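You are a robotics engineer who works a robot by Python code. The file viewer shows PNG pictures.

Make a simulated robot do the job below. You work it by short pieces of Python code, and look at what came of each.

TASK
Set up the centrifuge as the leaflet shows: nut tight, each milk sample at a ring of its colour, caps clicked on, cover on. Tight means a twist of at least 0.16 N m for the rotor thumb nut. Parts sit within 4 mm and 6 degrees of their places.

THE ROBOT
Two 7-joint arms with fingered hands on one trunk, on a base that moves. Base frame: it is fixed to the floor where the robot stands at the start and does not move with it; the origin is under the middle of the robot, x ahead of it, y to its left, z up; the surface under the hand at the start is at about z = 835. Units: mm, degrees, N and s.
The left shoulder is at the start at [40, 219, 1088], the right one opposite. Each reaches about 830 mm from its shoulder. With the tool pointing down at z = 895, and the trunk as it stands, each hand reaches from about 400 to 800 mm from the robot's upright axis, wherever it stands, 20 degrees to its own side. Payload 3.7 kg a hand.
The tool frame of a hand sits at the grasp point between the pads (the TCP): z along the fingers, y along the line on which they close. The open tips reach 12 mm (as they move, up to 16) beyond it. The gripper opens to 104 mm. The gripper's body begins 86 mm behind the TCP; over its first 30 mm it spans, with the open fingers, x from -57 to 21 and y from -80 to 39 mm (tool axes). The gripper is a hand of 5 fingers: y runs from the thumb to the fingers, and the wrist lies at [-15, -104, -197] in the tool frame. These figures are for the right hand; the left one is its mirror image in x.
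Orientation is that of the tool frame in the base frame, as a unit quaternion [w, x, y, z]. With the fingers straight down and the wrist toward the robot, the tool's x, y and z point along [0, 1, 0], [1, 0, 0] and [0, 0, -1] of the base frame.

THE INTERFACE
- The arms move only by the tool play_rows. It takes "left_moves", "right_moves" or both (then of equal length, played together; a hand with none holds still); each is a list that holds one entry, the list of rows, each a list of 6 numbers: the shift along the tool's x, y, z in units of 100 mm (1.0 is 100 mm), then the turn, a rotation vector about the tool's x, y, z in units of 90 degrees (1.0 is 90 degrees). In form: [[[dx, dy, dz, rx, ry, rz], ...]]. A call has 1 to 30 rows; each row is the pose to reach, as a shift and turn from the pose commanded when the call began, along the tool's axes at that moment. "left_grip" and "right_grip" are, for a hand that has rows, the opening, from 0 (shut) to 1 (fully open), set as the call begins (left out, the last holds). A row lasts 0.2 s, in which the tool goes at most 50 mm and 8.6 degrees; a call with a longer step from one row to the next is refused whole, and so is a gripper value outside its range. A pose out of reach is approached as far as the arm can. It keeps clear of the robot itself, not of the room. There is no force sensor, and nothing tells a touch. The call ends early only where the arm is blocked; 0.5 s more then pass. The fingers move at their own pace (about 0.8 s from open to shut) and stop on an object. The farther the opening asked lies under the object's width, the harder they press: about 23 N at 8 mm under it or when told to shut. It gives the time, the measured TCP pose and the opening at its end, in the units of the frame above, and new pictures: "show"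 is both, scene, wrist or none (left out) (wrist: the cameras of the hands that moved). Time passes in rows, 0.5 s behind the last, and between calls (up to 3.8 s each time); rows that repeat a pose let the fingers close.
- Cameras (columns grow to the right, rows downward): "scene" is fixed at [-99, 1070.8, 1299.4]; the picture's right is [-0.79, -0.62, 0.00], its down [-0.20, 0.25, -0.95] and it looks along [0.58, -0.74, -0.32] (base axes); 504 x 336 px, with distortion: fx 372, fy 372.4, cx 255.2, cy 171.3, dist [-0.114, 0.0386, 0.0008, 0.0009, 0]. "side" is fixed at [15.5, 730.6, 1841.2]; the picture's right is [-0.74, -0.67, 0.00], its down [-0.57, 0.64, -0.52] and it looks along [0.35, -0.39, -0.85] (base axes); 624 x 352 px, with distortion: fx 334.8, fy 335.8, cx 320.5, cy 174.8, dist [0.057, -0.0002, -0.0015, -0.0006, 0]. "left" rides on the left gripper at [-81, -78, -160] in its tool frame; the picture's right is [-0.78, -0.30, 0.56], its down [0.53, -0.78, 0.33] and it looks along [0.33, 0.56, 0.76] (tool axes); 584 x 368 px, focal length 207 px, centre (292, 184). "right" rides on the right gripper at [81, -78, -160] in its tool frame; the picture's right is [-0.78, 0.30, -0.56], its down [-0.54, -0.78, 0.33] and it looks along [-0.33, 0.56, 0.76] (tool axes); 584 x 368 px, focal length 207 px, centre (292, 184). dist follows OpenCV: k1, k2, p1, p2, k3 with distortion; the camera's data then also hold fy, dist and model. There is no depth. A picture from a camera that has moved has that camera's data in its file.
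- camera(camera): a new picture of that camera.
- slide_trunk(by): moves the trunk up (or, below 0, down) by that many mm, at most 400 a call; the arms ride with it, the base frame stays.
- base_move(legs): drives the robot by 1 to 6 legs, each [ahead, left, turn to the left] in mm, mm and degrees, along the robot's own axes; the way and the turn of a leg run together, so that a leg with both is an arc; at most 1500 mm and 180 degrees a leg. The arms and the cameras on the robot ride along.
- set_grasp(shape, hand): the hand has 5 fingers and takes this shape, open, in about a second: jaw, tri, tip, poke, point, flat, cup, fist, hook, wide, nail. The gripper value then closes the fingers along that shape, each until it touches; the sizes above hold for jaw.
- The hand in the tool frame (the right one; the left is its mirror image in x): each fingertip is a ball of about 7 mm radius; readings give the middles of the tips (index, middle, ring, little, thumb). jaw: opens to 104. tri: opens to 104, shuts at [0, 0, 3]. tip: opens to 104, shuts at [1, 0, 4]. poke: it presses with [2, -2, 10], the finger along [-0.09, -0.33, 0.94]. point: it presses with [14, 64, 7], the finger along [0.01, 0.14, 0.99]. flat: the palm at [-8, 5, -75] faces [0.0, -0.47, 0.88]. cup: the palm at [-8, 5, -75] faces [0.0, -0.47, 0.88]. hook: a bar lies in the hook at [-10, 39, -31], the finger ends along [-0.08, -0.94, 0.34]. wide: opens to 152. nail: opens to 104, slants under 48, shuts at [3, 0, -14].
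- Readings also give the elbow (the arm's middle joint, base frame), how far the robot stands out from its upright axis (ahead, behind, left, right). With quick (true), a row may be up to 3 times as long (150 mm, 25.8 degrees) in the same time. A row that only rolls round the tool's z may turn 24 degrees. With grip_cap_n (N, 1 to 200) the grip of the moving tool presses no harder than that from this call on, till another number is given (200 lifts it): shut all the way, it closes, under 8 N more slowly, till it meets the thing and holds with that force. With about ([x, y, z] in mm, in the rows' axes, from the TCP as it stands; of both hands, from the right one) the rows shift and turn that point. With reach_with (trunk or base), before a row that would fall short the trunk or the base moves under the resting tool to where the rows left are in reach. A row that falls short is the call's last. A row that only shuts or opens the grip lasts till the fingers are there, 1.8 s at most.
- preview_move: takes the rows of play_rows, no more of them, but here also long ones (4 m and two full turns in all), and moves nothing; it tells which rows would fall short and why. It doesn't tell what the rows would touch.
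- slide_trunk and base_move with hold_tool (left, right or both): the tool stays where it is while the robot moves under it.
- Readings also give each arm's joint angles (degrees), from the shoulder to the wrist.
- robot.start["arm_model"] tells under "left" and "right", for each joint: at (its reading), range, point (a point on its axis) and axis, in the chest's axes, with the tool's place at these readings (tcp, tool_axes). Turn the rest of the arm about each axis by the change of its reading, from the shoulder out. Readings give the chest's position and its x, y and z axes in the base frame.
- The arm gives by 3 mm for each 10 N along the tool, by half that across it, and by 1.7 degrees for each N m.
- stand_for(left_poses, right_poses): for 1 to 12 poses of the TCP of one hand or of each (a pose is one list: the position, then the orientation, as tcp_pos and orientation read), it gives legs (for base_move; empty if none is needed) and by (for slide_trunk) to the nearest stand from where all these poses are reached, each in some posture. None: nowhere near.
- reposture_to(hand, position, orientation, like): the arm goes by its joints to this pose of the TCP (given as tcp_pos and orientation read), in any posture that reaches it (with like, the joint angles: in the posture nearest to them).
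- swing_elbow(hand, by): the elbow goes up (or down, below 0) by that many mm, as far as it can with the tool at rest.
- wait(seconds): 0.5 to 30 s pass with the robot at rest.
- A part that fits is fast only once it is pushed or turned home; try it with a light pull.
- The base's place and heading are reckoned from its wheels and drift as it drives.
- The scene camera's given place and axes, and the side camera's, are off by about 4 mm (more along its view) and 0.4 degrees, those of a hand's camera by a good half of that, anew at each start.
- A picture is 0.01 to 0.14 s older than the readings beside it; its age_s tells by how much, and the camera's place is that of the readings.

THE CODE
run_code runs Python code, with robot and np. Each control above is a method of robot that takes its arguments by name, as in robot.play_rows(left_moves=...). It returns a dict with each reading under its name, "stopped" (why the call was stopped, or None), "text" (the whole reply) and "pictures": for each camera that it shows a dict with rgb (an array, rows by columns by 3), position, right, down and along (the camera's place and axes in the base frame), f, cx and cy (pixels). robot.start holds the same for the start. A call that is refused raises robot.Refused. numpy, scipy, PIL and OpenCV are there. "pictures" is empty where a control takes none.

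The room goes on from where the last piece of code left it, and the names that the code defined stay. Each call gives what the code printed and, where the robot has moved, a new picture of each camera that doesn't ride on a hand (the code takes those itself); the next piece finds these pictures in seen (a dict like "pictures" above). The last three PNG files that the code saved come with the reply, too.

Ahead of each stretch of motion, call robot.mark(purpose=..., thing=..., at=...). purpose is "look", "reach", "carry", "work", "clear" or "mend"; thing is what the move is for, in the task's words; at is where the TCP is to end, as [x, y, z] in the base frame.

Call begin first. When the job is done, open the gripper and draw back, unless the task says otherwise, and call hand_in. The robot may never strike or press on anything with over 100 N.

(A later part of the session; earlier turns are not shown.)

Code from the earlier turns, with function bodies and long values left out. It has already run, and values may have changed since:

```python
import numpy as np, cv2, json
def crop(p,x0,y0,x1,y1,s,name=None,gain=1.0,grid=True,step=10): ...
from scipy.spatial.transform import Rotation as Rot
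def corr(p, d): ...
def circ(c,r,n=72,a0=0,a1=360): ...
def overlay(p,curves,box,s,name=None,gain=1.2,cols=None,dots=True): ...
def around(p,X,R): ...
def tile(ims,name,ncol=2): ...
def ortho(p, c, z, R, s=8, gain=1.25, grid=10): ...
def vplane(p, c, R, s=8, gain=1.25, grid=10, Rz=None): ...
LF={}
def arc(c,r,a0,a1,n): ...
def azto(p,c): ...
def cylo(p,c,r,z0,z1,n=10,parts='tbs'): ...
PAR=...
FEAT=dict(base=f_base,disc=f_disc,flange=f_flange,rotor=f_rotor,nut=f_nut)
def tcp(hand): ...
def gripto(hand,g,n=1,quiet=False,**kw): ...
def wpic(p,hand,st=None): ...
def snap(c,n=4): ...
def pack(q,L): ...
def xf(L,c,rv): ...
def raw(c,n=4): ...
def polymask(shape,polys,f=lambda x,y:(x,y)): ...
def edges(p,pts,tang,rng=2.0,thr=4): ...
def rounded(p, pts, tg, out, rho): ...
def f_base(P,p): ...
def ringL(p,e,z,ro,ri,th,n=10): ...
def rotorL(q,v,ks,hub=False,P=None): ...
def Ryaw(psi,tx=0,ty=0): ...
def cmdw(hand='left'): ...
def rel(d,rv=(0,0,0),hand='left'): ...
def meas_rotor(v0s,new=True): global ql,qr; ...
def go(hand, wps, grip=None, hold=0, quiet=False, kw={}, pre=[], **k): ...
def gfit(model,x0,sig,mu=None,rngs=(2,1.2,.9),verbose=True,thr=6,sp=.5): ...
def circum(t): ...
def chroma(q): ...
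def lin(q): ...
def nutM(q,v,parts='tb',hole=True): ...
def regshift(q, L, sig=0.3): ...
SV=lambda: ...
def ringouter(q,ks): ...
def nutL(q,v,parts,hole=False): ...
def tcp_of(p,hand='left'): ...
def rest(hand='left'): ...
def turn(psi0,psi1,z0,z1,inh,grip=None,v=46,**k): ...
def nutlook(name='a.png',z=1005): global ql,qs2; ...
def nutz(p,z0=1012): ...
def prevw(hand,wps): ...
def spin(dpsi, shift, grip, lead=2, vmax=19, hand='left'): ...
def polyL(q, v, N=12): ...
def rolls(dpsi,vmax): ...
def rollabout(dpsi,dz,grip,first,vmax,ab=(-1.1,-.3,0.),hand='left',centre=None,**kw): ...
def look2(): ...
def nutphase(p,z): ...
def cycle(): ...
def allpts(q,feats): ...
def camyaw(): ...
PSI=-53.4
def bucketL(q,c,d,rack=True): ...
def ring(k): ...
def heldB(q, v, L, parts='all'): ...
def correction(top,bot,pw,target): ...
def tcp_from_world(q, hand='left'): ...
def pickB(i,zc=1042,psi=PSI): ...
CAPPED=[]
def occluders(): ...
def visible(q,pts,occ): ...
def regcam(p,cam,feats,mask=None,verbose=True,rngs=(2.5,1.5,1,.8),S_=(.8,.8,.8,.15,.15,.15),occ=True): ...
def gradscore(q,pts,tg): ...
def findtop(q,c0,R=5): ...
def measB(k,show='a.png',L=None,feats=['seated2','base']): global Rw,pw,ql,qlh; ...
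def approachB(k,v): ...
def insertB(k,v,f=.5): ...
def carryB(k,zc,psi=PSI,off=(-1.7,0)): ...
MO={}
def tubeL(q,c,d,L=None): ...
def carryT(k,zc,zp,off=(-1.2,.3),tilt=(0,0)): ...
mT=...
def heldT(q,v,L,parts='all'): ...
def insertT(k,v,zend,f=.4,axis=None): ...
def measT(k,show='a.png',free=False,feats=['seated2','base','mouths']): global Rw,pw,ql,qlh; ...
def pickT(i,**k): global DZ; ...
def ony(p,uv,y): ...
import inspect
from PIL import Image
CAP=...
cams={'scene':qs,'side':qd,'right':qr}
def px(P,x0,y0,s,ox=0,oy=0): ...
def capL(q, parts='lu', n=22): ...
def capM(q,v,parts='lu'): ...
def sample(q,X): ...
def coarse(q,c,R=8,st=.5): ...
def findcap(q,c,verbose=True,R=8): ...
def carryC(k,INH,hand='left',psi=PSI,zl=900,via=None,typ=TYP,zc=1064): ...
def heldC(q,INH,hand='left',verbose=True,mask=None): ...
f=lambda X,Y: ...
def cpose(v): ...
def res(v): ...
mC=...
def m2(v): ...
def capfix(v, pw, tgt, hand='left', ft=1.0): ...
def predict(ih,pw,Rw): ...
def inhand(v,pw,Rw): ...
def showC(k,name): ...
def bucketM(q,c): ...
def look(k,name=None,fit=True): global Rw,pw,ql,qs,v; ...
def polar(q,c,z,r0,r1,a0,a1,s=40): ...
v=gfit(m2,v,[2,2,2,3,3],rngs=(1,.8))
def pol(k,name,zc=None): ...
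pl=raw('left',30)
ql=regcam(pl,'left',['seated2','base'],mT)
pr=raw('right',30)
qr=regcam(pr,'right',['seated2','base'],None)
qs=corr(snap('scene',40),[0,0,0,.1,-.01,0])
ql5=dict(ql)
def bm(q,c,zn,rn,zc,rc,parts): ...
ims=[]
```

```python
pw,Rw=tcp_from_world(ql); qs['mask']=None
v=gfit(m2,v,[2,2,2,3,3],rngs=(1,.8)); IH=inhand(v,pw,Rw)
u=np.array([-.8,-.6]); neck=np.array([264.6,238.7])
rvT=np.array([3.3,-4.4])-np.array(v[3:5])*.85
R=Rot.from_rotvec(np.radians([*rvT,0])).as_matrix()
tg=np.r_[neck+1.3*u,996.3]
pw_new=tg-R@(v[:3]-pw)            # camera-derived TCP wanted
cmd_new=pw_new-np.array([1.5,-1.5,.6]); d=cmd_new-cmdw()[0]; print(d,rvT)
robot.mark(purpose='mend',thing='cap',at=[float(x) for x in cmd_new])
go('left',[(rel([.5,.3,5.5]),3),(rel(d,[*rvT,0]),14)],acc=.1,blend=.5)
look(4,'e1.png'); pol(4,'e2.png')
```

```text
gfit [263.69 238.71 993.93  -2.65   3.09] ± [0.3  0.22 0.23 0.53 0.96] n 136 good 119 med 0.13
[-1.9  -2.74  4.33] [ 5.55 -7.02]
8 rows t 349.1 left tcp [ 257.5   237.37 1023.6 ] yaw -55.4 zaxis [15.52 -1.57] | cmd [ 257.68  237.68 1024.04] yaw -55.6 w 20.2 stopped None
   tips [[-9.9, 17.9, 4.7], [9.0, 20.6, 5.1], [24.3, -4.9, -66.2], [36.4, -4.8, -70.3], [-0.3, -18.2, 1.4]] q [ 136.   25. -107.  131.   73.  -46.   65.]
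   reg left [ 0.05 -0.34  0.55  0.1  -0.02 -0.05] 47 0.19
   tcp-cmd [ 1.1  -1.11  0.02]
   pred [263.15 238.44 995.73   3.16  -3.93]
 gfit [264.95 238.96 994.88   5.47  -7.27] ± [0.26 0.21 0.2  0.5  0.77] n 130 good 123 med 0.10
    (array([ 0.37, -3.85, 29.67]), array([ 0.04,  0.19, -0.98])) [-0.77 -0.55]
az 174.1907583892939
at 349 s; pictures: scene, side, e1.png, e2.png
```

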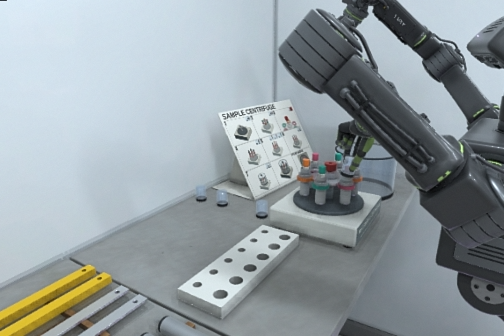

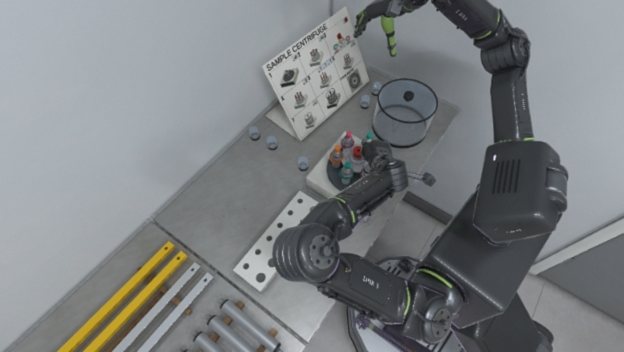

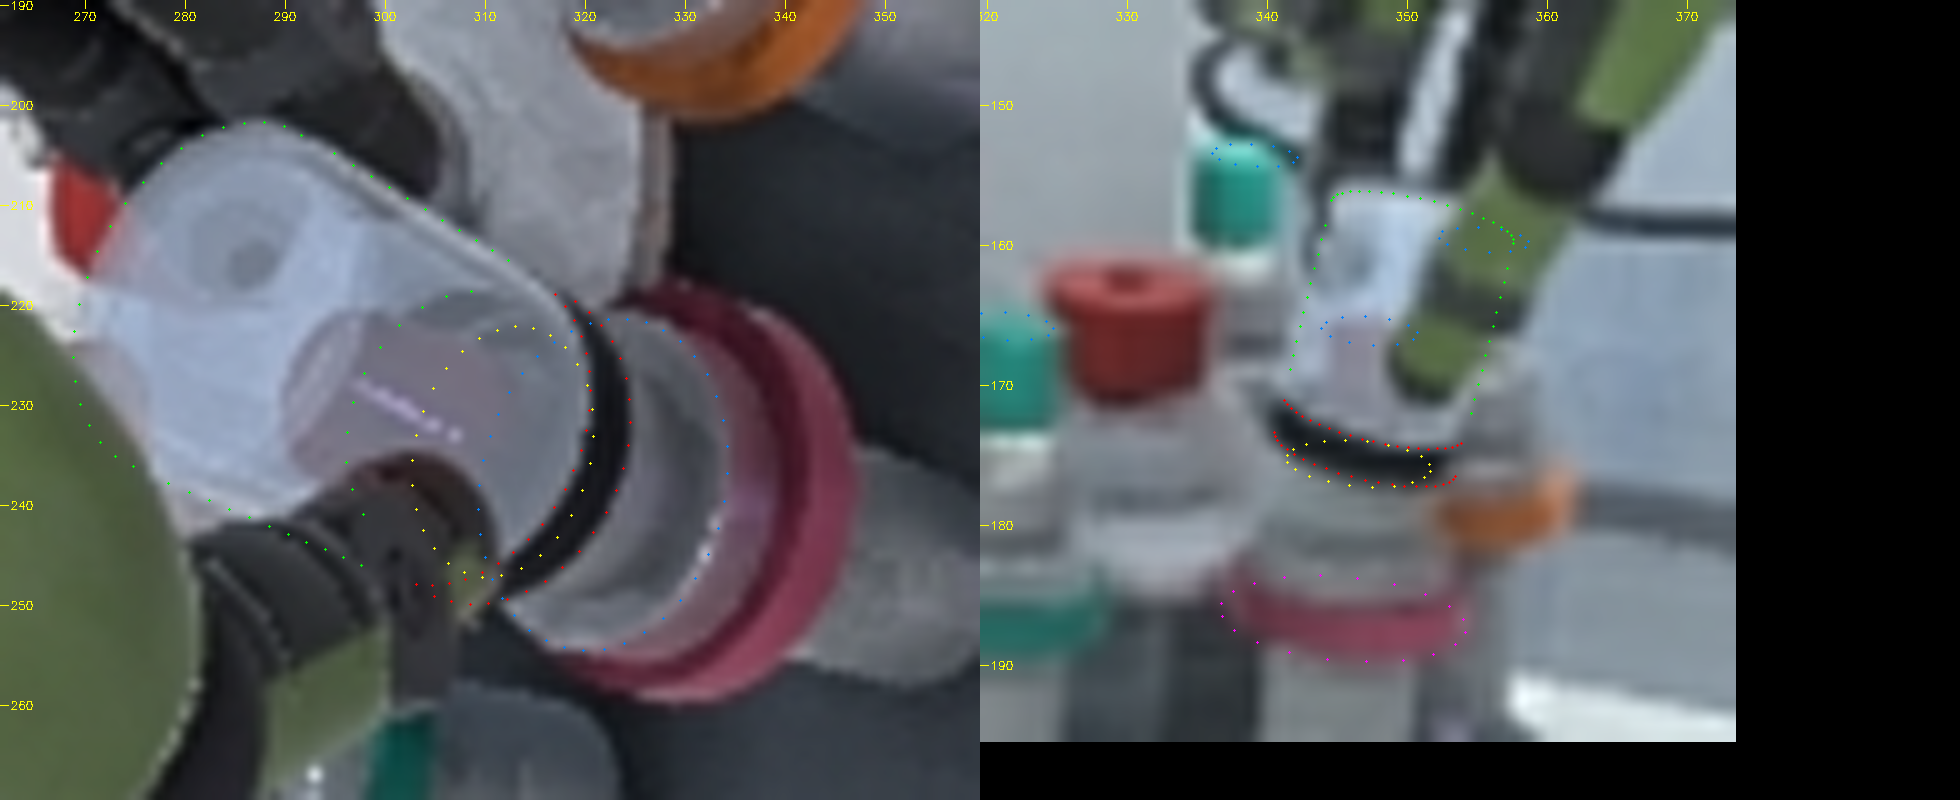

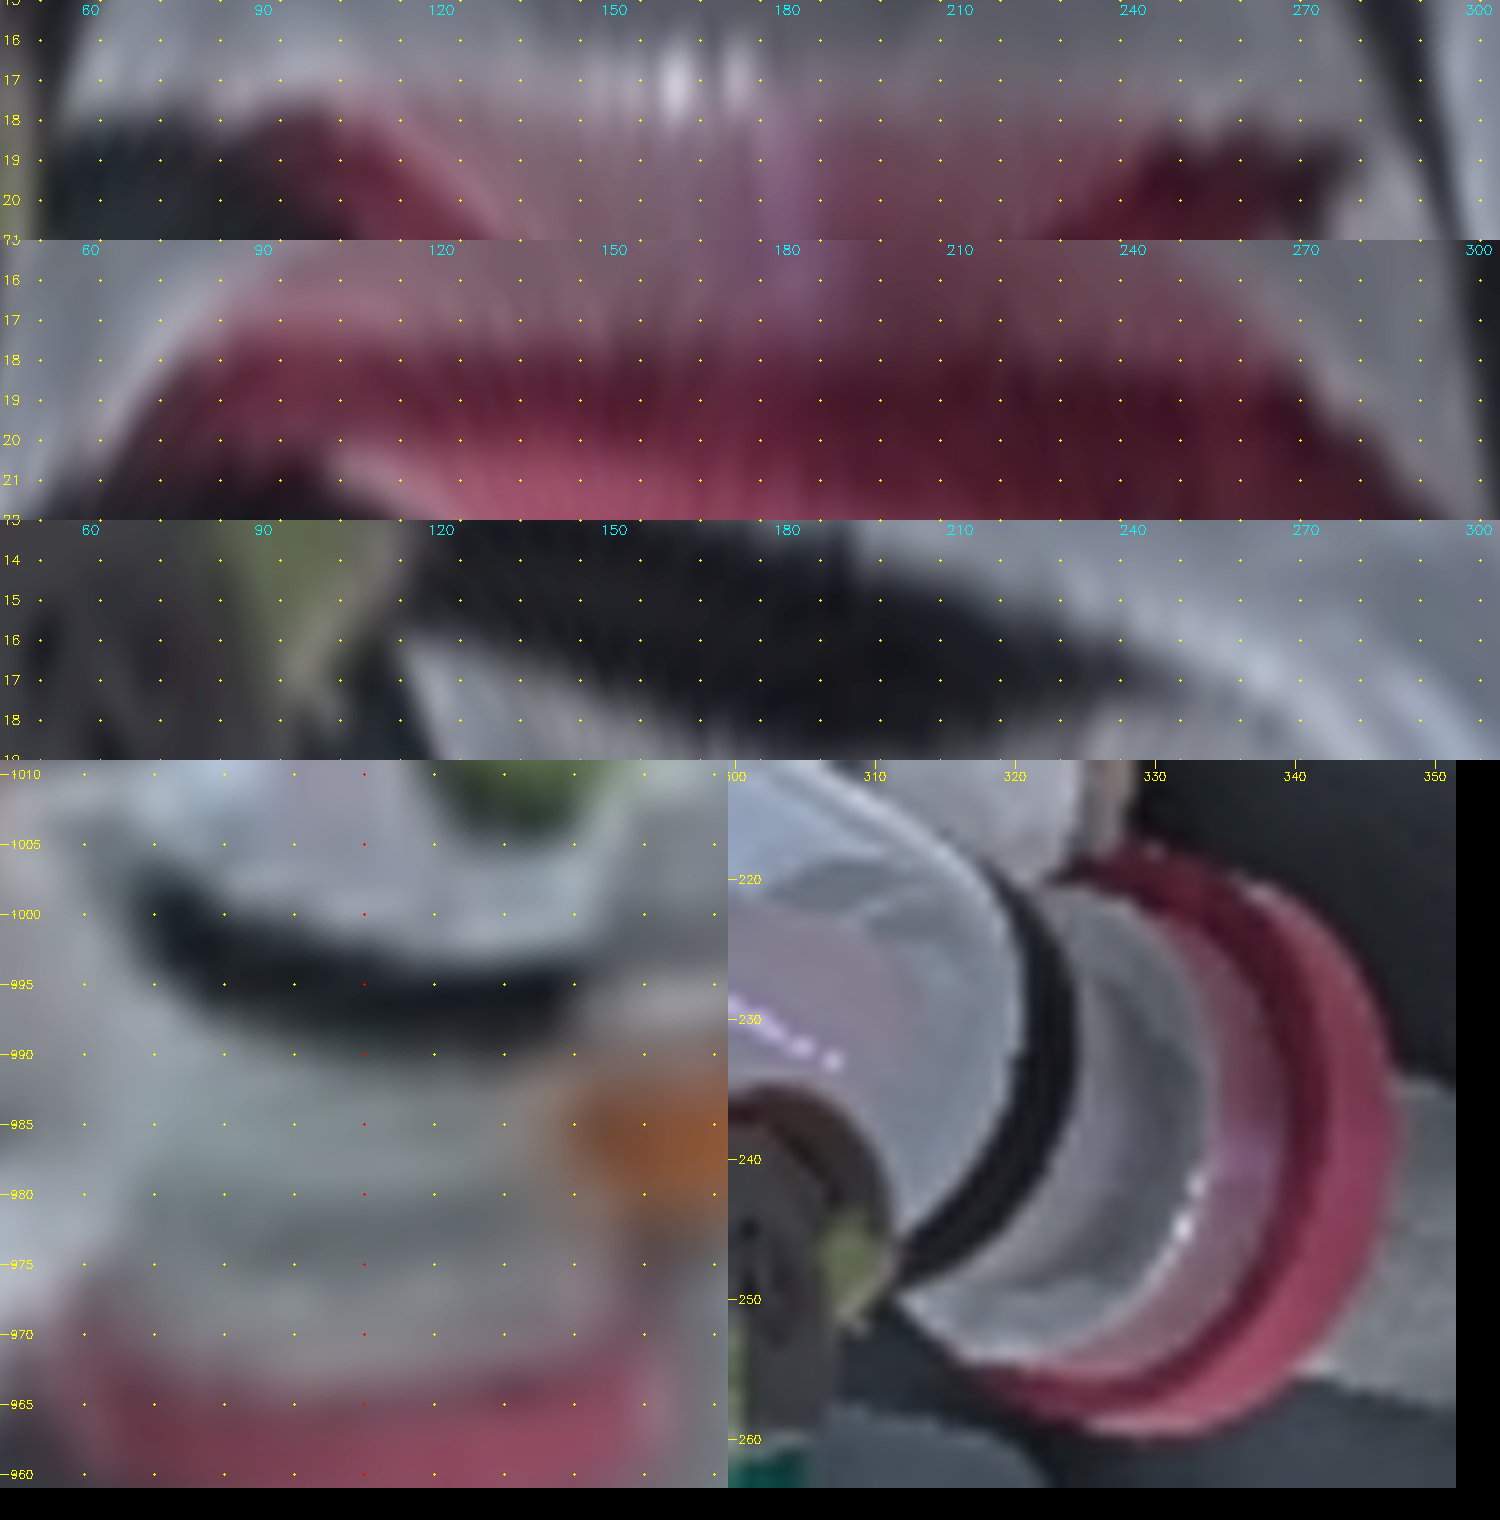

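```python
IH=inhand(v,pw,Rw)
def capway(steps,hand='left'):
    # steps: (shift of the cap's bottom centre, share of the tilt taken out, speed)
    w=[]
    for dd,ft,sp in steps:
        d,rv=capfix(v,pw,np.array(v[:3])+dd,ft=ft); w.append((rel(d,rv,hand),sp))
    return w
u=np.array([.8,.6])
robot.mark(purpose='work',thing='cap',at=[264.,241.,1012.])
go('left',capway([([*(1.9*u),-.6],0,1.5),([*(2.9*u),-3.8],.35,9),([*(2.2*u),-6.5],1,14)]),acc=.1,blend=.3)
look(4,'e3.png')
```

```text
8 rows t 350.9 left tcp [ 263.41  240.46 1018.8 ] yaw -53.7 zaxis [ 8.56 -7.02] | cmd [ 263.19  241.83 1018.18] yaw -53.8 w 20.2 stopped None
   tips [[-9.9, 17.9, 4.7], [9.0, 20.6, 5.1], [24.3, -4.9, -66.2], [36.4, -4.8, -70.3], [-0.3, -18.2, 1.4]] q [ 133.   29. -109.  129.   77.  -40.   62.]
   reg left [ 0.09  0.45  0.04  0.01 -0.03 -0.05] 40 0.14
   tcp-cmd [ 0.94 -1.81 -0.74]
   pred [266.6  239.56 987.62  -0.04  -0.08]
 gfit [266.28 239.71 988.14  -0.06  -0.05] ± [0.28 0.24 0.23 0.55 0.93] n 131 good 115 med 0.11
    (array([ 0.22, -4.05, 29.09]), array([ 0.04,  0.19, -0.98])) [0.55 0.2 ]
at 351 s; pictures: scene, side, e3.png
```

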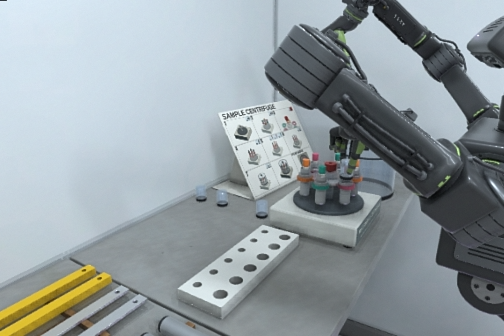

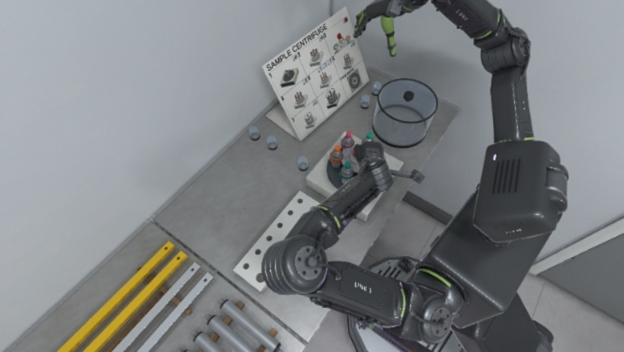

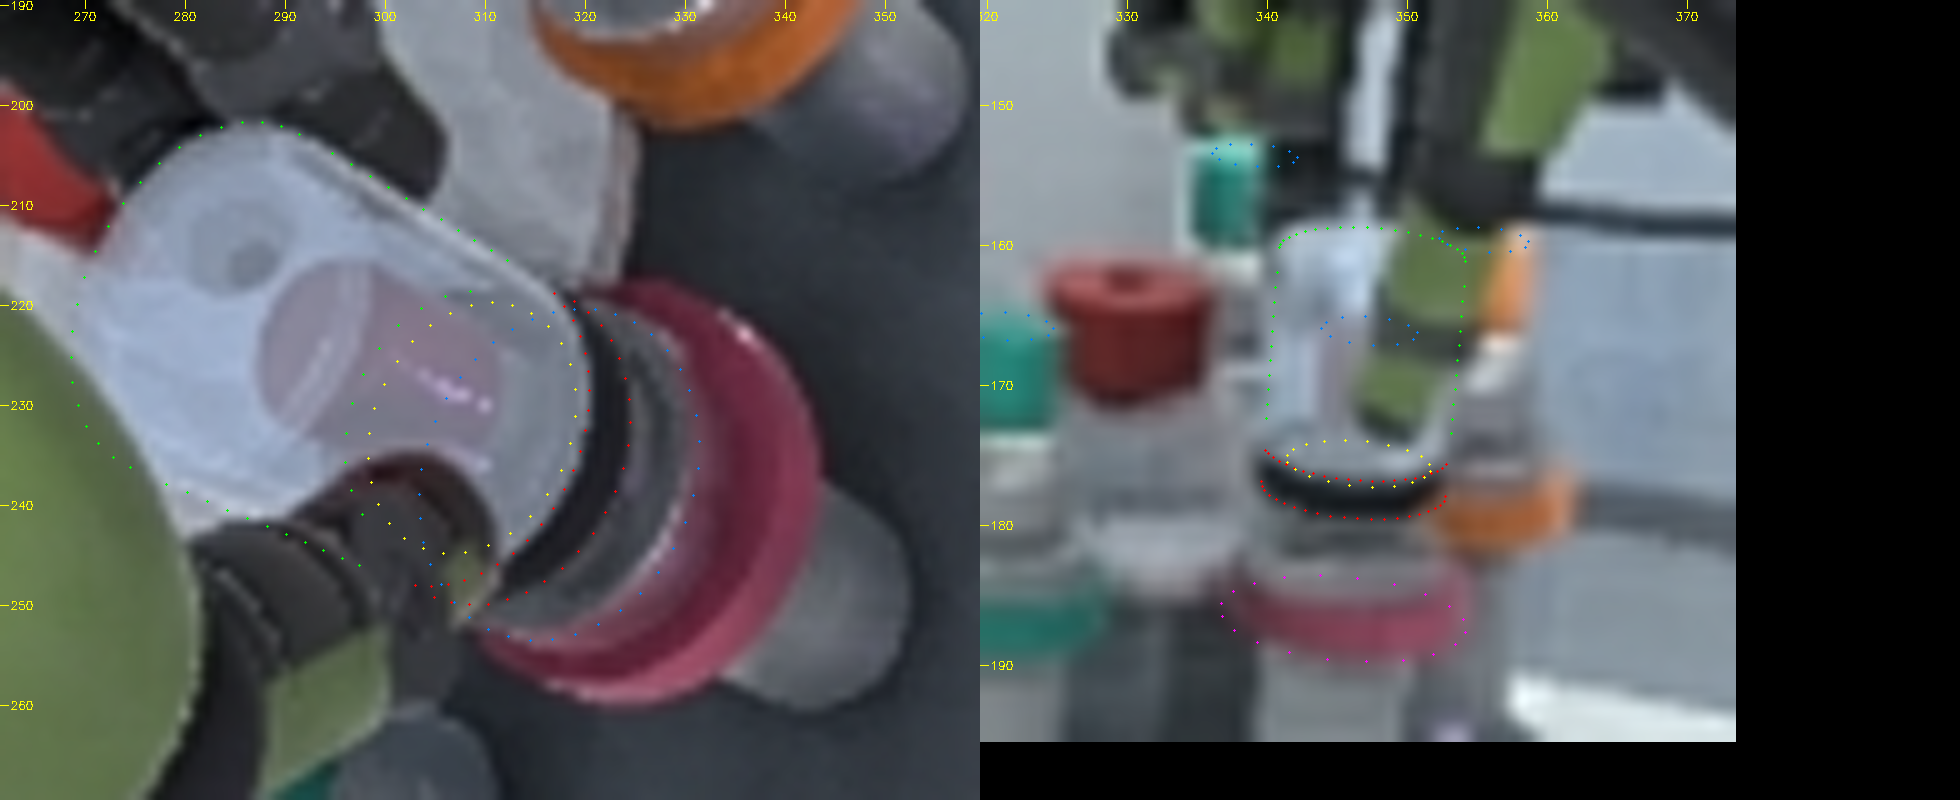

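```python
IH=inhand(v,pw,Rw)
go('left',[(rel([0,0,-11]),3.5)],acc=.1)
look(4,'e4.png')
```

```text
4 rows t 352.1 left tcp [ 262.81  241.36 1009.9 ] yaw -53.8 zaxis [ 8.62 -7.25] | cmd [ 263.19  241.83 1007.18] yaw -53.8 w 20.2 stopped None
   tips [[-9.9, 17.9, 4.7], [9.0, 20.6, 5.1], [24.3, -4.9, -66.2], [36.4, -4.8, -70.3], [-0.3, -18.2, 1.4]] q [ 131.   29. -110.  130.   74.  -40.   64.]
   reg left [ 0.3   0.    0.53  0.02 -0.02 -0.1 ] 38 0.1
   tcp-cmd [ 0.76 -1.94  1.78]
   pred [266.17 239.48 979.67  -0.24  -0.21]
 gfit [264.9  239.78 980.13   0.4    2.18] ± [0.32 0.26 0.25 0.6  0.98] n 118 good 106 med 0.11
    (array([-0.6 , -4.94, 28.41]), array([ 0.07,  0.22, -0.97])) [-0.83  0.28]
at 352 s; pictures: scene, side, e4.png
```

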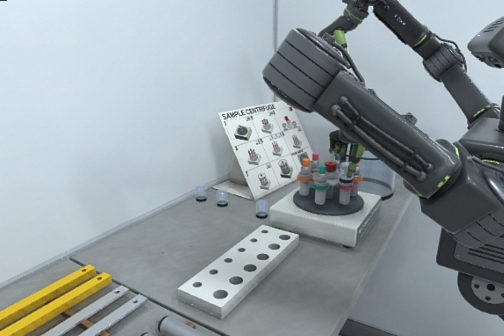

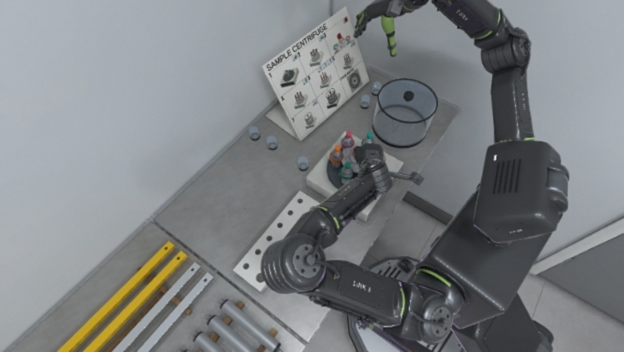

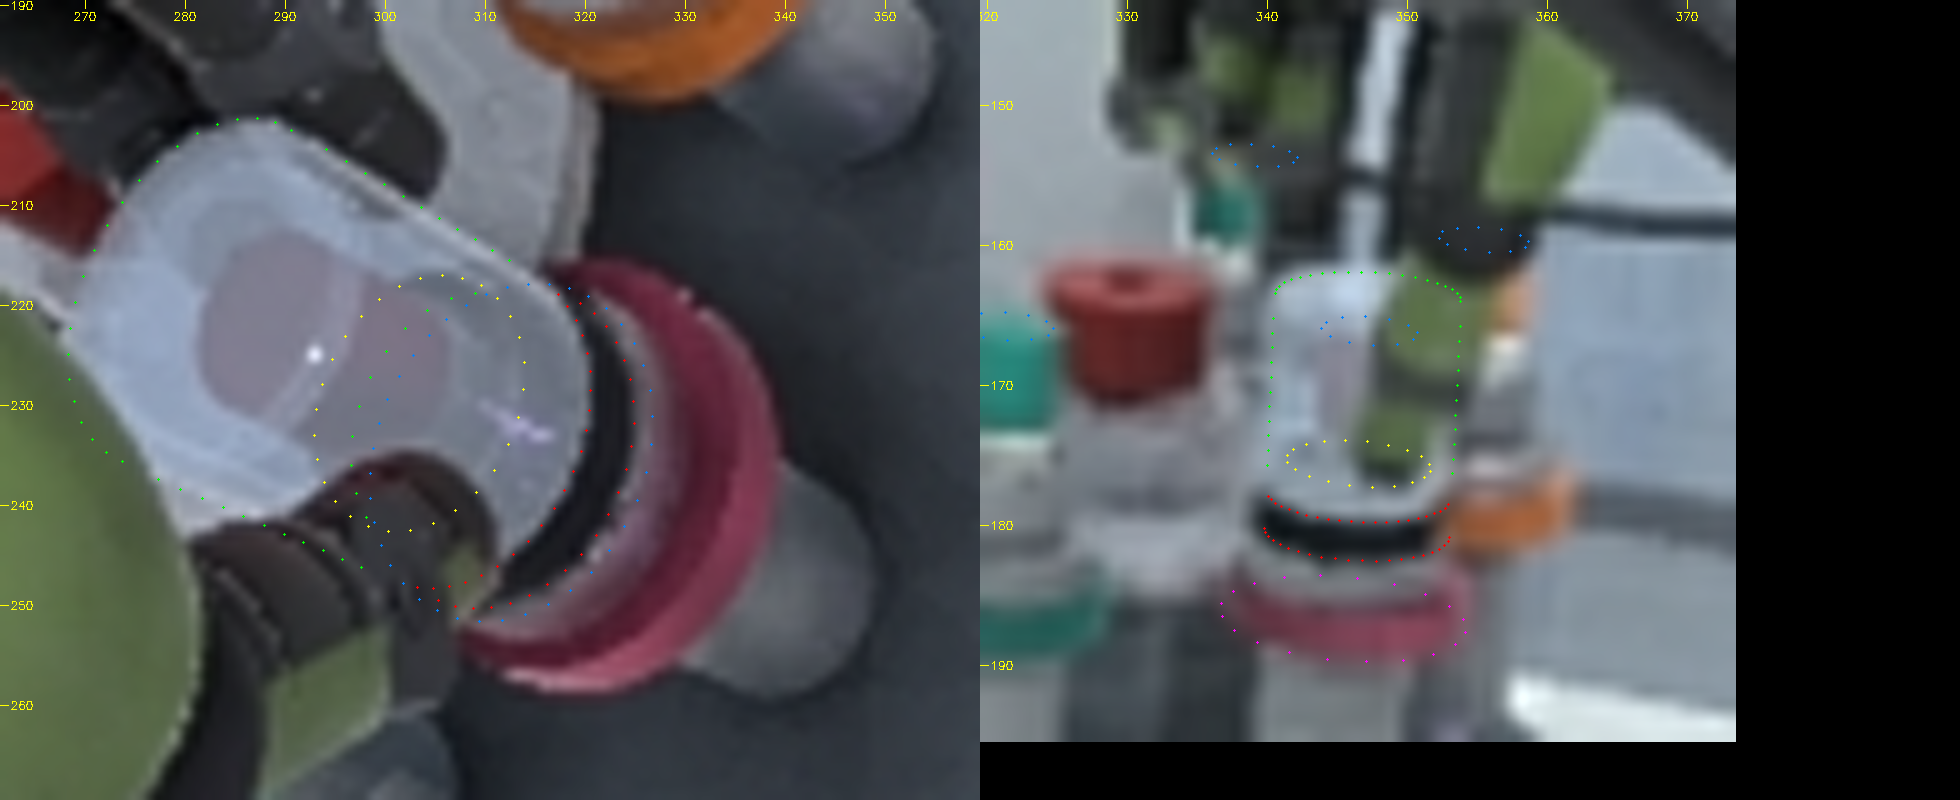

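```python
IH=inhand(v,pw,Rw)
go('left',[(rel([0,0,-5.5]),3)],acc=.1)
look(4,'e5.png')
```

```text
2 rows t 352.9 left tcp [ 262.11  241.16 1009.3 ] yaw -53.8 zaxis [ 9.12 -7.31] | cmd [ 263.19  241.83 1001.68] yaw -53.8 w 20.3 stopped None
   tips [[-9.9, 17.9, 4.7], [9.0, 20.6, 5.1], [24.3, -4.9, -66.2], [36.4, -4.8, -70.3], [-0.3, -18.2, 1.4]] q [ 131.   29. -109.  130.   72.  -40.   64.]
   reg left [-0.05 -0.18  1.57  0.09 -0.06 -0.1 ] 39 0.18
   tcp-cmd [ 0.09 -1.77  6.75]
   pred [264.39 239.83 979.6    0.15   1.86]
 gfit [264.43 239.96 979.95   0.5    3.36] ± [0.36 0.32 0.27 0.69 1.09] n 120 good 100 med 0.19
    (array([-0.47, -4.95, 28.06]), array([ 0.09,  0.24, -0.97])) [-1.3   0.45]
at 353 s; pictures: scene, side, e5.png
```

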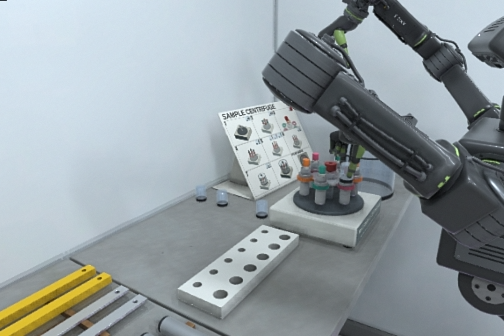

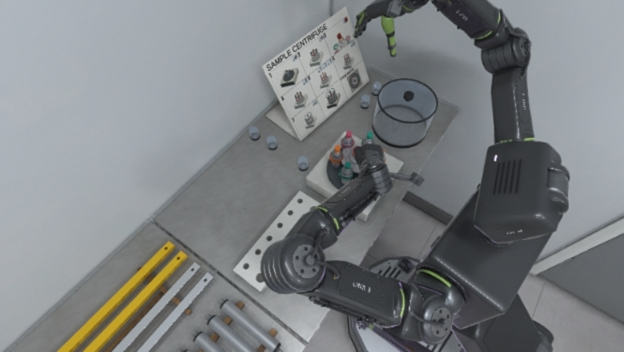

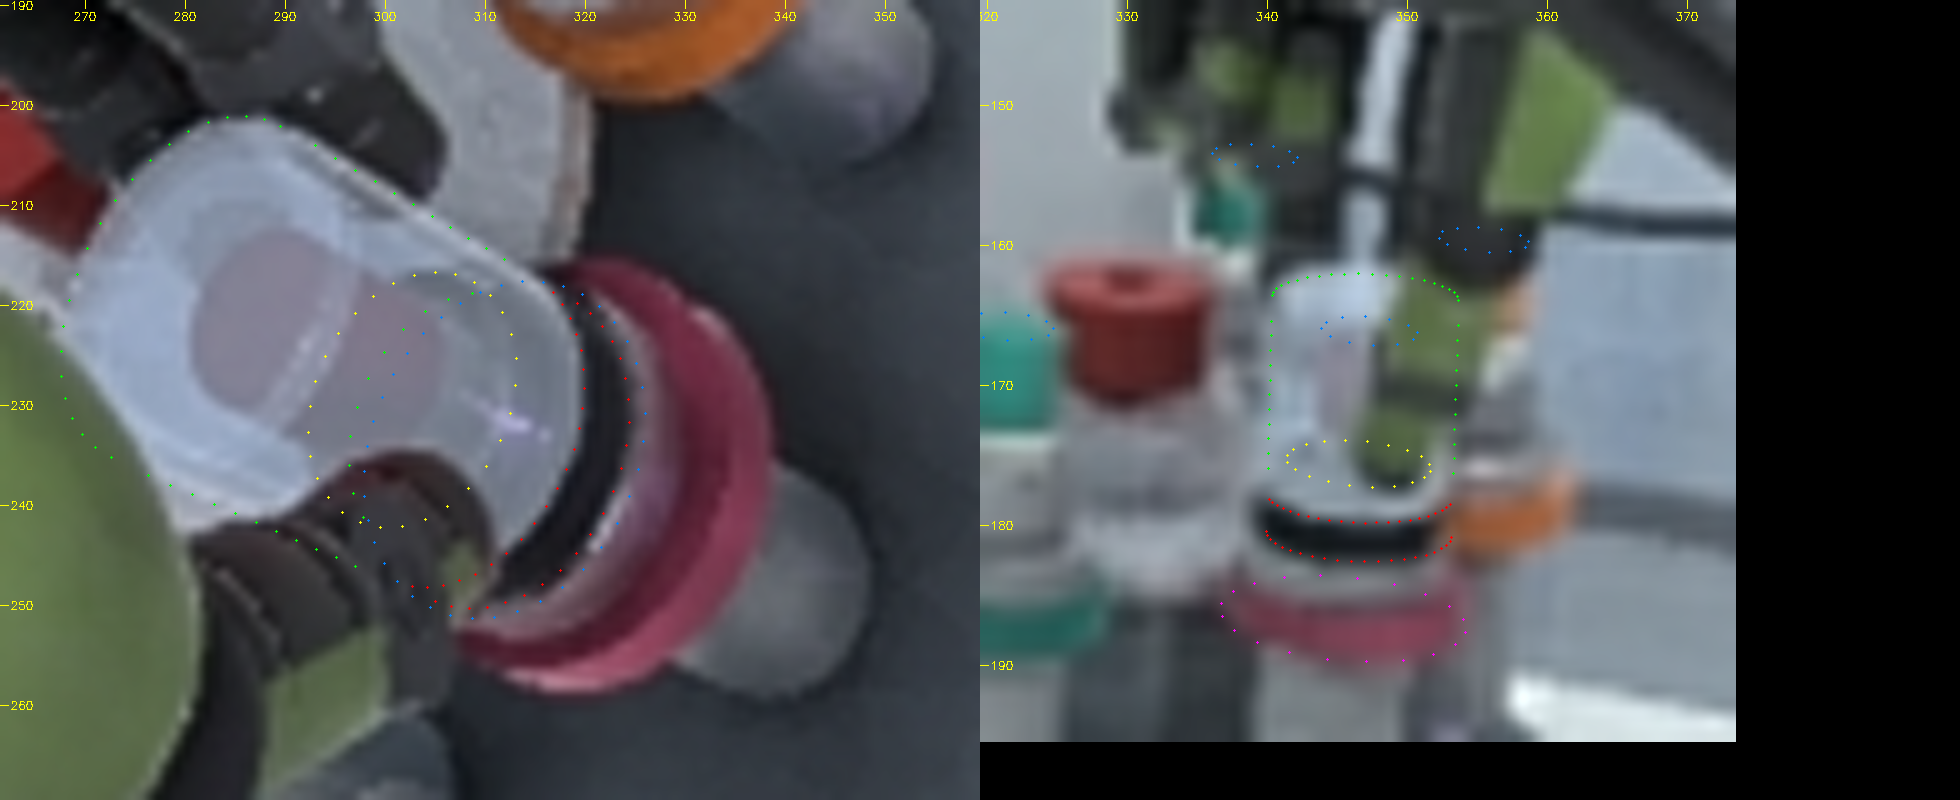

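```python
IH=inhand(v,pw,Rw)
go('left',[(rel([0,0,12.5]),5)],acc=.1)
look(4,'e6.png')
```

```text
3 rows t 354.0 left tcp [ 263.21  241.46 1012.9 ] yaw -53.7 zaxis [ 8.59 -7.13] | cmd [ 263.19  241.83 1014.18] yaw -53.8 w 20.0 stopped None
   tips [[-9.9, 17.9, 4.7], [9.0, 20.6, 5.1], [24.3, -4.9, -66.2], [36.4, -4.8, -70.3], [-0.3, -18.2, 1.4]] q [ 132.   29. -109.  129.   75.  -40.   62.]
   reg left [ 0.43 -0.08  1.04  0.1  -0.   -0.07] 40 0.19
   tcp-cmd [ 0.66 -2.04 -1.48]
   pred [264.74 239.93 984.22   0.97   3.87]
 gfit [264.39 239.76 983.09   0.63   4.9 ] ± [0.36 0.31 0.26 0.7  1.15] n 121 good 99 med 0.20
    (array([-0.9 , -5.23, 29.13]), array([ 0.11,  0.25, -0.96])) [-1.34  0.25]
at 354 s; pictures: scene, side, e6.png
```

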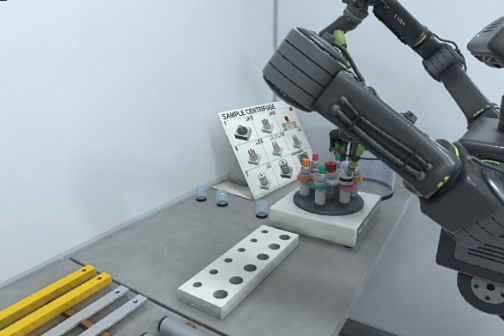

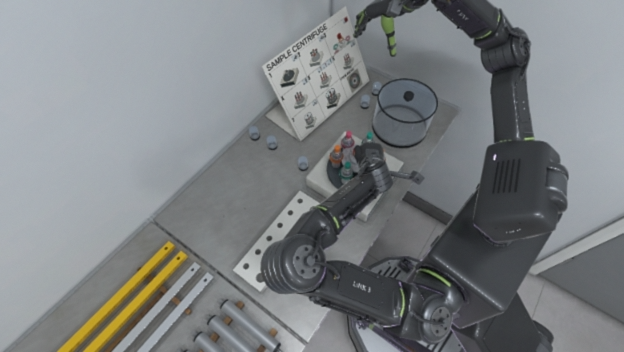

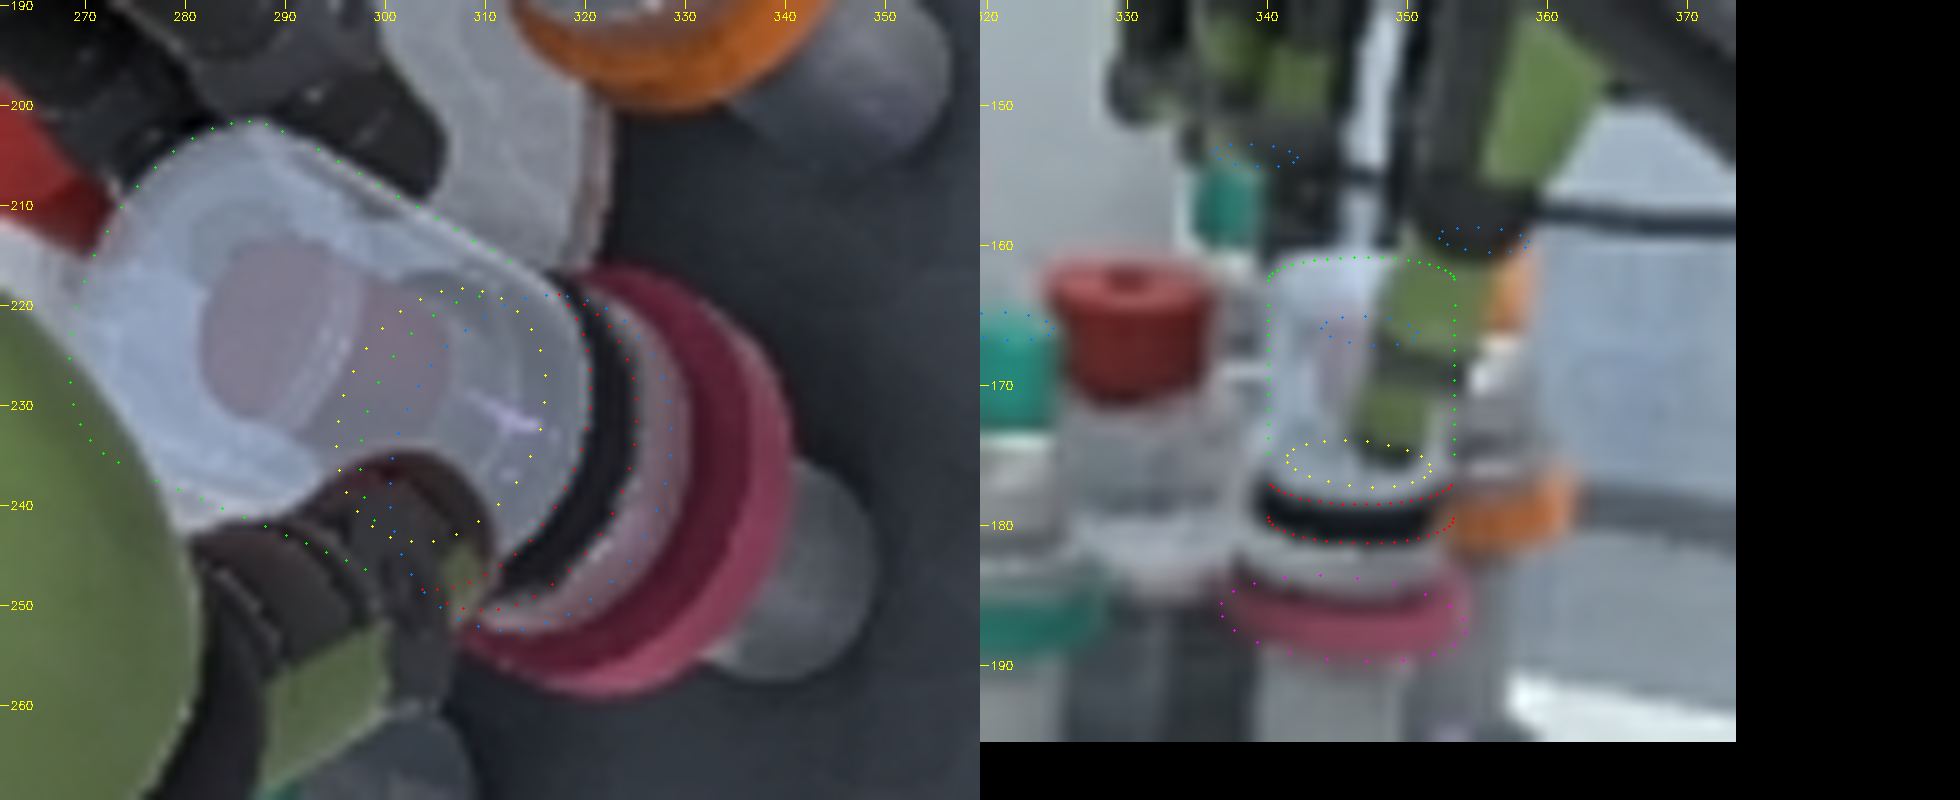

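```python
robot.mark(purpose='work',thing='cap',at=[263.,241.,1009.])
go('left',[(rel([0,0,-5.6]),4)],acc=.1)
CAPPED.append(4); MO[4]=np.array([266.6,239.5])
g=CAP['C']-Ryaw(-68)[:2,:2]@np.array([.9,-3.])-[1.4,-.6]
robot.mark(purpose='reach',thing='cap',at=[*map(float,g),869.])
c,R=cmdw()
go('left',[([c[0],c[1],1054,R],25),[g[0]-10,g[1],1056,-68],[*g,950,-68],([*g,900,-68],20)],grip=.46,pre=[[0,0,0],[0,0,.5]],blend=[14,45,20,0],acc=.24)
pl=raw('left',4); ql=wpic(pl,'left'); pw,Rw=tcp_from_world(ql); print(pw,pw-cmdw()[0])
def findcap(q,c,verbose=True,R=8):
    c0,s_=coarse(q,[*c,836.4],R)
    return gfit(lambda v:capM(q,v),c0,[3,3,.1],rngs=(1.5,1,.9),verbose=verbose)
v=findcap(ql,CAP['C']); print(Rw.T@(v-pw))
qs=corr(snap('scene',8),[0,0,0,.1,-.01,0])
tile([overlay(ql,[capM(ql,v,'lu')[0][1],capM(ql,v,'tis')[0][1]],(250,160,390,280),7,None,1.3),crop(qs,290,140,370,215,11,None,1.2)],'f1.png')
```

```text
2 rows t 354.9 left tcp [ 263.01  241.76 1009.6 ] yaw -53.7 zaxis [ 8.63 -7.24] | cmd [ 263.19  241.83 1008.58] yaw -53.8 w 20.1 stopped None
   tips [[-9.9, 17.9, 4.7], [9.0, 20.6, 5.1], [24.3, -4.9, -66.2], [36.4, -4.8, -70.3], [-0.3, -18.2, 1.4]] q [ 131.   29. -109.  130.   74.  -40.   63.]
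15 rows t 359.5 left tcp [493.16 289.99 899.7 ] yaw -68.2 zaxis [ 0.04 -0.23] | cmd [493.19 289.58 900.  ] yaw -68.0 w 47.4 stopped None
   tips [[-8.9, 30.7, 3.3], [9.1, 31.3, 4.7], [24.6, -7.1, -54.4], [35.8, -8.2, -61.8], [-0.6, -32.2, 3.6]] q [  96.   20. -100.   66.  116.  -52.  -29.]
[493.86 290.3  899.19] [ 0.67  0.72 -0.81]
 gfit [492.76 293.69 836.4 ] ± [0.13 0.15 0.1 ] n 40 good 38 med 0.09
[ 0.36 -3.6  62.79]
at 360 s; pictures: scene, side, f1.png
```

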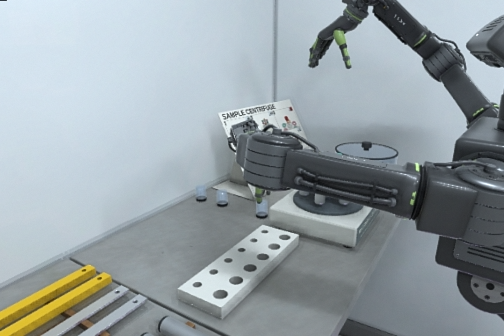

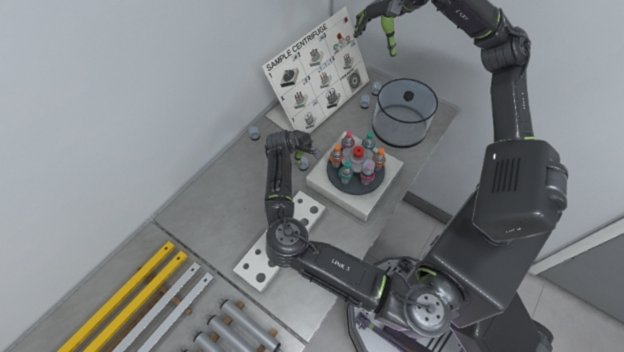

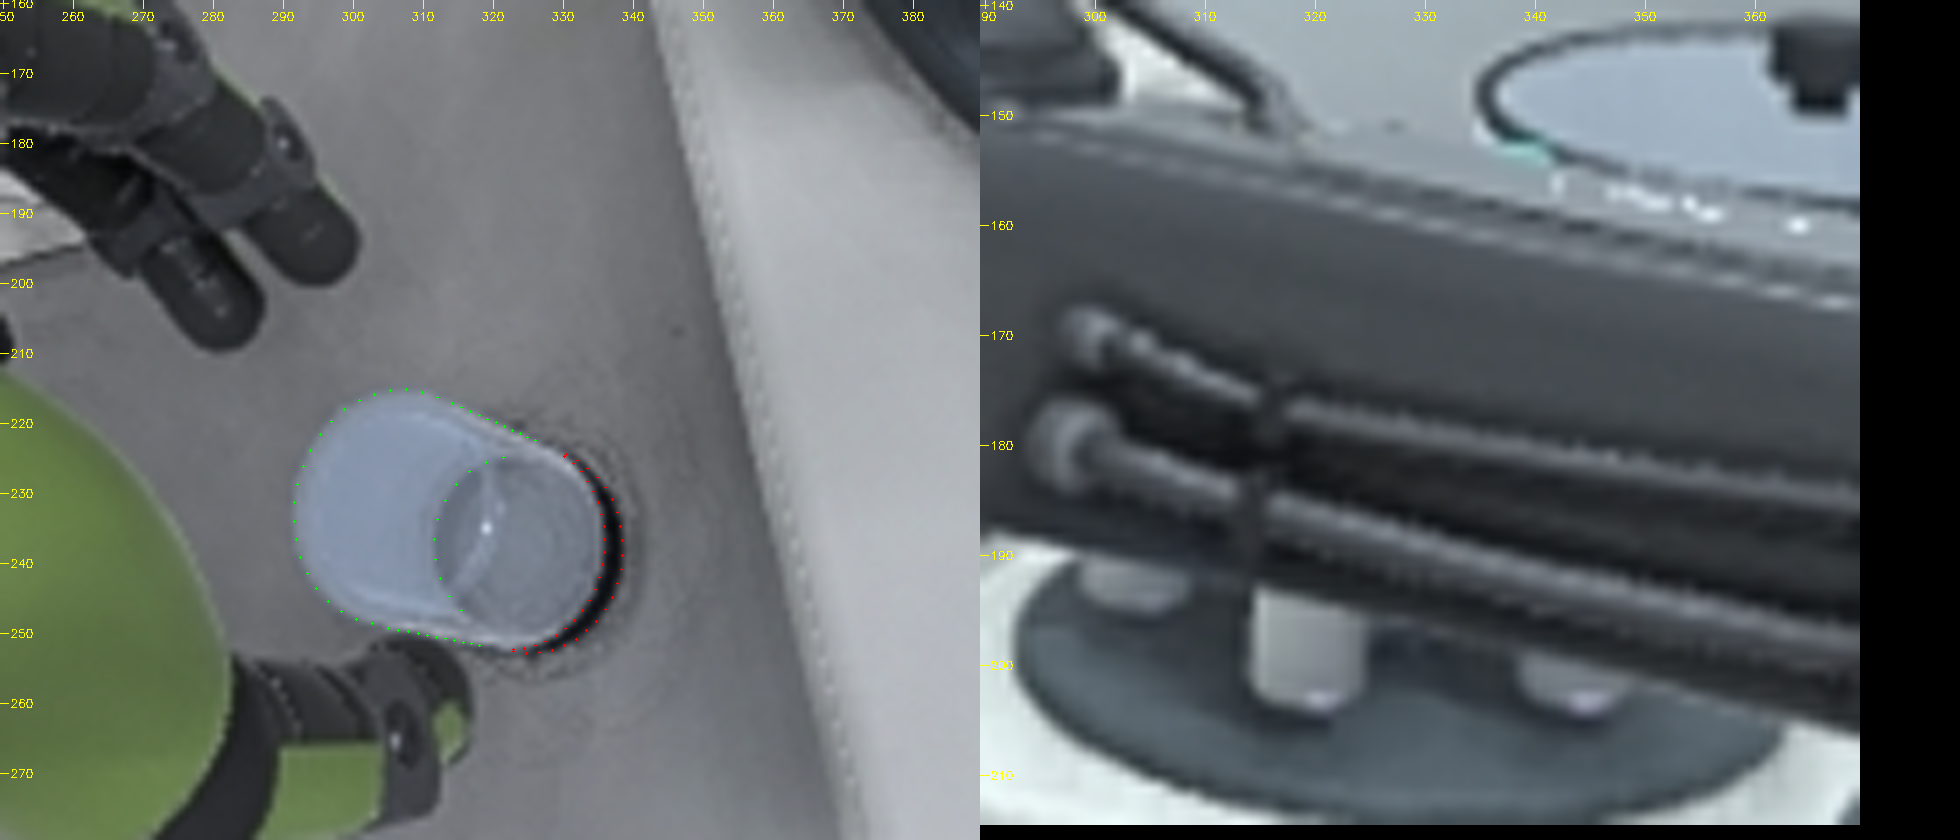

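```python
def grabC(hand,c0,dxy=(0,0),z=869):
    c=cmdw(hand)[0]
    go(hand,[(rel([*dxy,-12],hand=hand),14),(rel([*dxy,z-c[2]],hand=hand),10)],acc=.18,blend=8)
    pl=raw(hand,3); q1=wpic(pl,hand); p1,R1=tcp_from_world(q1,hand); v1=findcap(q1,c0,False); print('   before',R1.T@(v1-p1),p1)
    gripto(hand,0.0,1,grip_cap_n=200)
    pl=raw(hand,4); q2=wpic(pl,hand); p2,R2=tcp_from_world(q2,hand); q2['mask']=MC[hand]; v2=findcap(q2,c0,False)
    v2=gfit(lambda v:capM(q2,v,'luti'),[*v2,0,0],[2,2,.1,2,2],rngs=(1.2,.9))
    zt=np.mean([p1[2],p2[2],tcp(hand)[0][2]-.4]); p2=p2.copy()
    ih=inhand(v2,p2,R2); ih[0][2]+=zt-p2[2]; print('   after',ih,p2,zt)
    return ih,overlay(q2,[capM(q2,v2,'lu')[0][1],capM(q2,v2,'tis')[0][1]],around(q2,v2[:3]+[0,0,20],42),8,None,1.3)
MC={'left':polymask(ql['rgb'].shape,[[(250,205),(265,218),(277,235),(282,243),(292,242),(298,238),(305,237),(311,240),(315,246),(315,254),(311,258),(315,262),(315,280),(250,280)]])}
def tiltrv(az,deg): a=np.radians(az); return deg*np.array([-np.sin(a),np.cos(a),0])
def RV(rv): return Rot.from_rotvec(np.radians(rv)).as_matrix()
def carryC(k,ih,azl,hand='left',psi=PSI,zl=900,via=(),typ=(1.3,-1.2,.2),zc=1068,tilt=8):
    R0=Ryaw(psi); a=R0@ih[1]; R1=RV(tiltrv(azl,tilt))@RV(np.degrees(np.cross(a,[0,0,1.])))@R0
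    g=np.r_[MO[k],1026.]-R1@ih[0]-np.array(typ); c,R=cmdw(hand)
    robot.mark(purpose='carry',thing='cap',at=[float(g[0]),float(g[1]),1012.])
    w=[([c[0],c[1],zl,R],18)]+list(via)+[[g[0],g[1],zc+4,R1],([*g,R1],7)]
    go(hand,w,blend=[25]+[50]*len(via)+[12,0],acc=.2)
IH,im0=grabC('left',v[:2],dxy=Rw[:2,:2]@np.array([-.3,-.3]))
c,R=cmdw()
carryC(3,IH,205,via=[[c[0],c[1]+5,1072,R]])
def lookC(k,hand='left',scene=True,name=None,extra=None):
    global ql,pw,Rw,qs,v
    pl=raw(hand,6); ql=regcam(pl,hand,['seated2','base'],MT[hand]); pw,Rw=tcp_from_world(ql,hand); ql['mask']=MC[hand]
    x0=predict(IH,pw,Rw); c0,_=coarse(ql,x0[:3],2.5,.25) if abs(x0[3])+abs(x0[4])<2 else (x0[:3],0)
    best=None
    for o in [(0,0),(1.5,0),(-1.5,0),(0,1.5),(0,-1.5)]:
        w=gfit(lambda v:capM(ql,v,'luti'),x0+np.r_[o,0,0,0],[2,2,.2,2.5,2.5],mu=x0,rngs=(1.3,1,.8),verbose=False)
        if best is None or gfit.score>best[0]+2: best=(gfit.score,w)
    v=best[1]; print('   tcp-cmd',pw-cmdw(hand)[0],'pred',x0,'\n   fit',v,best[0],'off',v[:2]-MO[k],'ih',inhand(v,pw,Rw))
    qs=corr(snap('scene',12),[0,0,0,.1-.04,-.01,0]); qs['mask']=None
    if name:
        ims=[overlay(ql,[capM(ql,v,'lu')[0][1],capM(ql,v,'tis')[0][1],circ([*MO[k],978],18,40),circ([*MO[k],993.3],13,30)],BOX[hand],9,None,1.4),
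         overlay(qs,[capM(qs,v,'lu')[0][1],capM(qs,v,'ts')[0][1],np.vstack([circ([*MO[j],1017.5],8.4,12) for j in range(6)]),circ([*MO[k],993.3],13,20),circ([*ring(k),963],22,20)],around(qs,np.array([*MO[k],1010.]),60),14,None,1.2)]
        tile(ims+(extra or []),name,len(ims)+len(extra or []))
MT={'left':mT}; BOX={'left':(262,190,360,270)}
lookC(3,name='f2.png'); Image.fromarray(im0).save('f3.png')
```

```text
4 rows t 360.8 left tcp [492.36 289.99 868.1 ] yaw -68.2 zaxis [ 0.04 -0.23] | cmd [492.8  289.75 869.  ] yaw -68.0 w 47.4 stopped None
   tips [[-8.9, 30.7, 3.3], [9.1, 31.3, 4.7], [24.6, -7.1, -54.4], [35.8, -8.2, -61.8], [-0.6, -32.2, 3.6]] q [  95.   20. -103.   66.  118.  -48.  -31.]
   before [ 0.42 -3.54 31.93] [492.31 289.7  868.33]
t 362.1 left tcp [492.36 289.69 868.3 ] yaw -68.2 zaxis [ 0.04 -0.23] | cmd [492.8  289.75 869.  ] yaw -68.0 w 23.6 stopped None
   tips [[-9.7, 16.3, 4.1], [9.2, 17.3, 3.8], [25.4, -7.5, -57.2], [37.0, -8.8, -63.4], [0.2, -22.1, 2.7]] q [  95.   20. -103.   66.  118.  -48.  -31.]
 gfit [493.17 292.68 836.41   1.83  -0.24] ± [0.17 0.2  0.1  0.45 0.6 ] n 54 good 52 med 0.10
   after (array([ 2.09, -2.72, 31.85]), array([-0.02,  0.03, -1.  ])) [492.33 289.44 868.6 ] 868.2753940230201
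12 rows t 365.0 left tcp [ 312.55  274.9  1058.4 ] yaw -53.8 zaxis [7.35 1.45] | cmd [ 312.85  274.61 1057.29] yaw -53.7 w 19.6 stopped None
   tips [[-9.3, 14.7, 3.7], [9.2, 17.3, 3.8], [26.4, -5.1, -64.8], [37.1, -6.1, -70.2], [0.1, -21.4, 2.8]] q [ 134.   30. -107.  115.  100.  -48.   32.]
   reg left [0.14 0.35 0.87 0.05 0.   0.03] 72 0.12
   tcp-cmd [ 1.8  -1.46  0.08] pred [ 318.78  277.28 1025.87    3.24   -7.2 ] 
   fit [ 318.93  276.62 1025.9     2.12   -6.17] 52 off [ 0.65 -1.  ] ih (array([ 1.82, -2.1 , 31.84]), array([ 0.01,  0.02, -1.  ]))
at 365 s; pictures: scene, side, f2.png, f3.png
```

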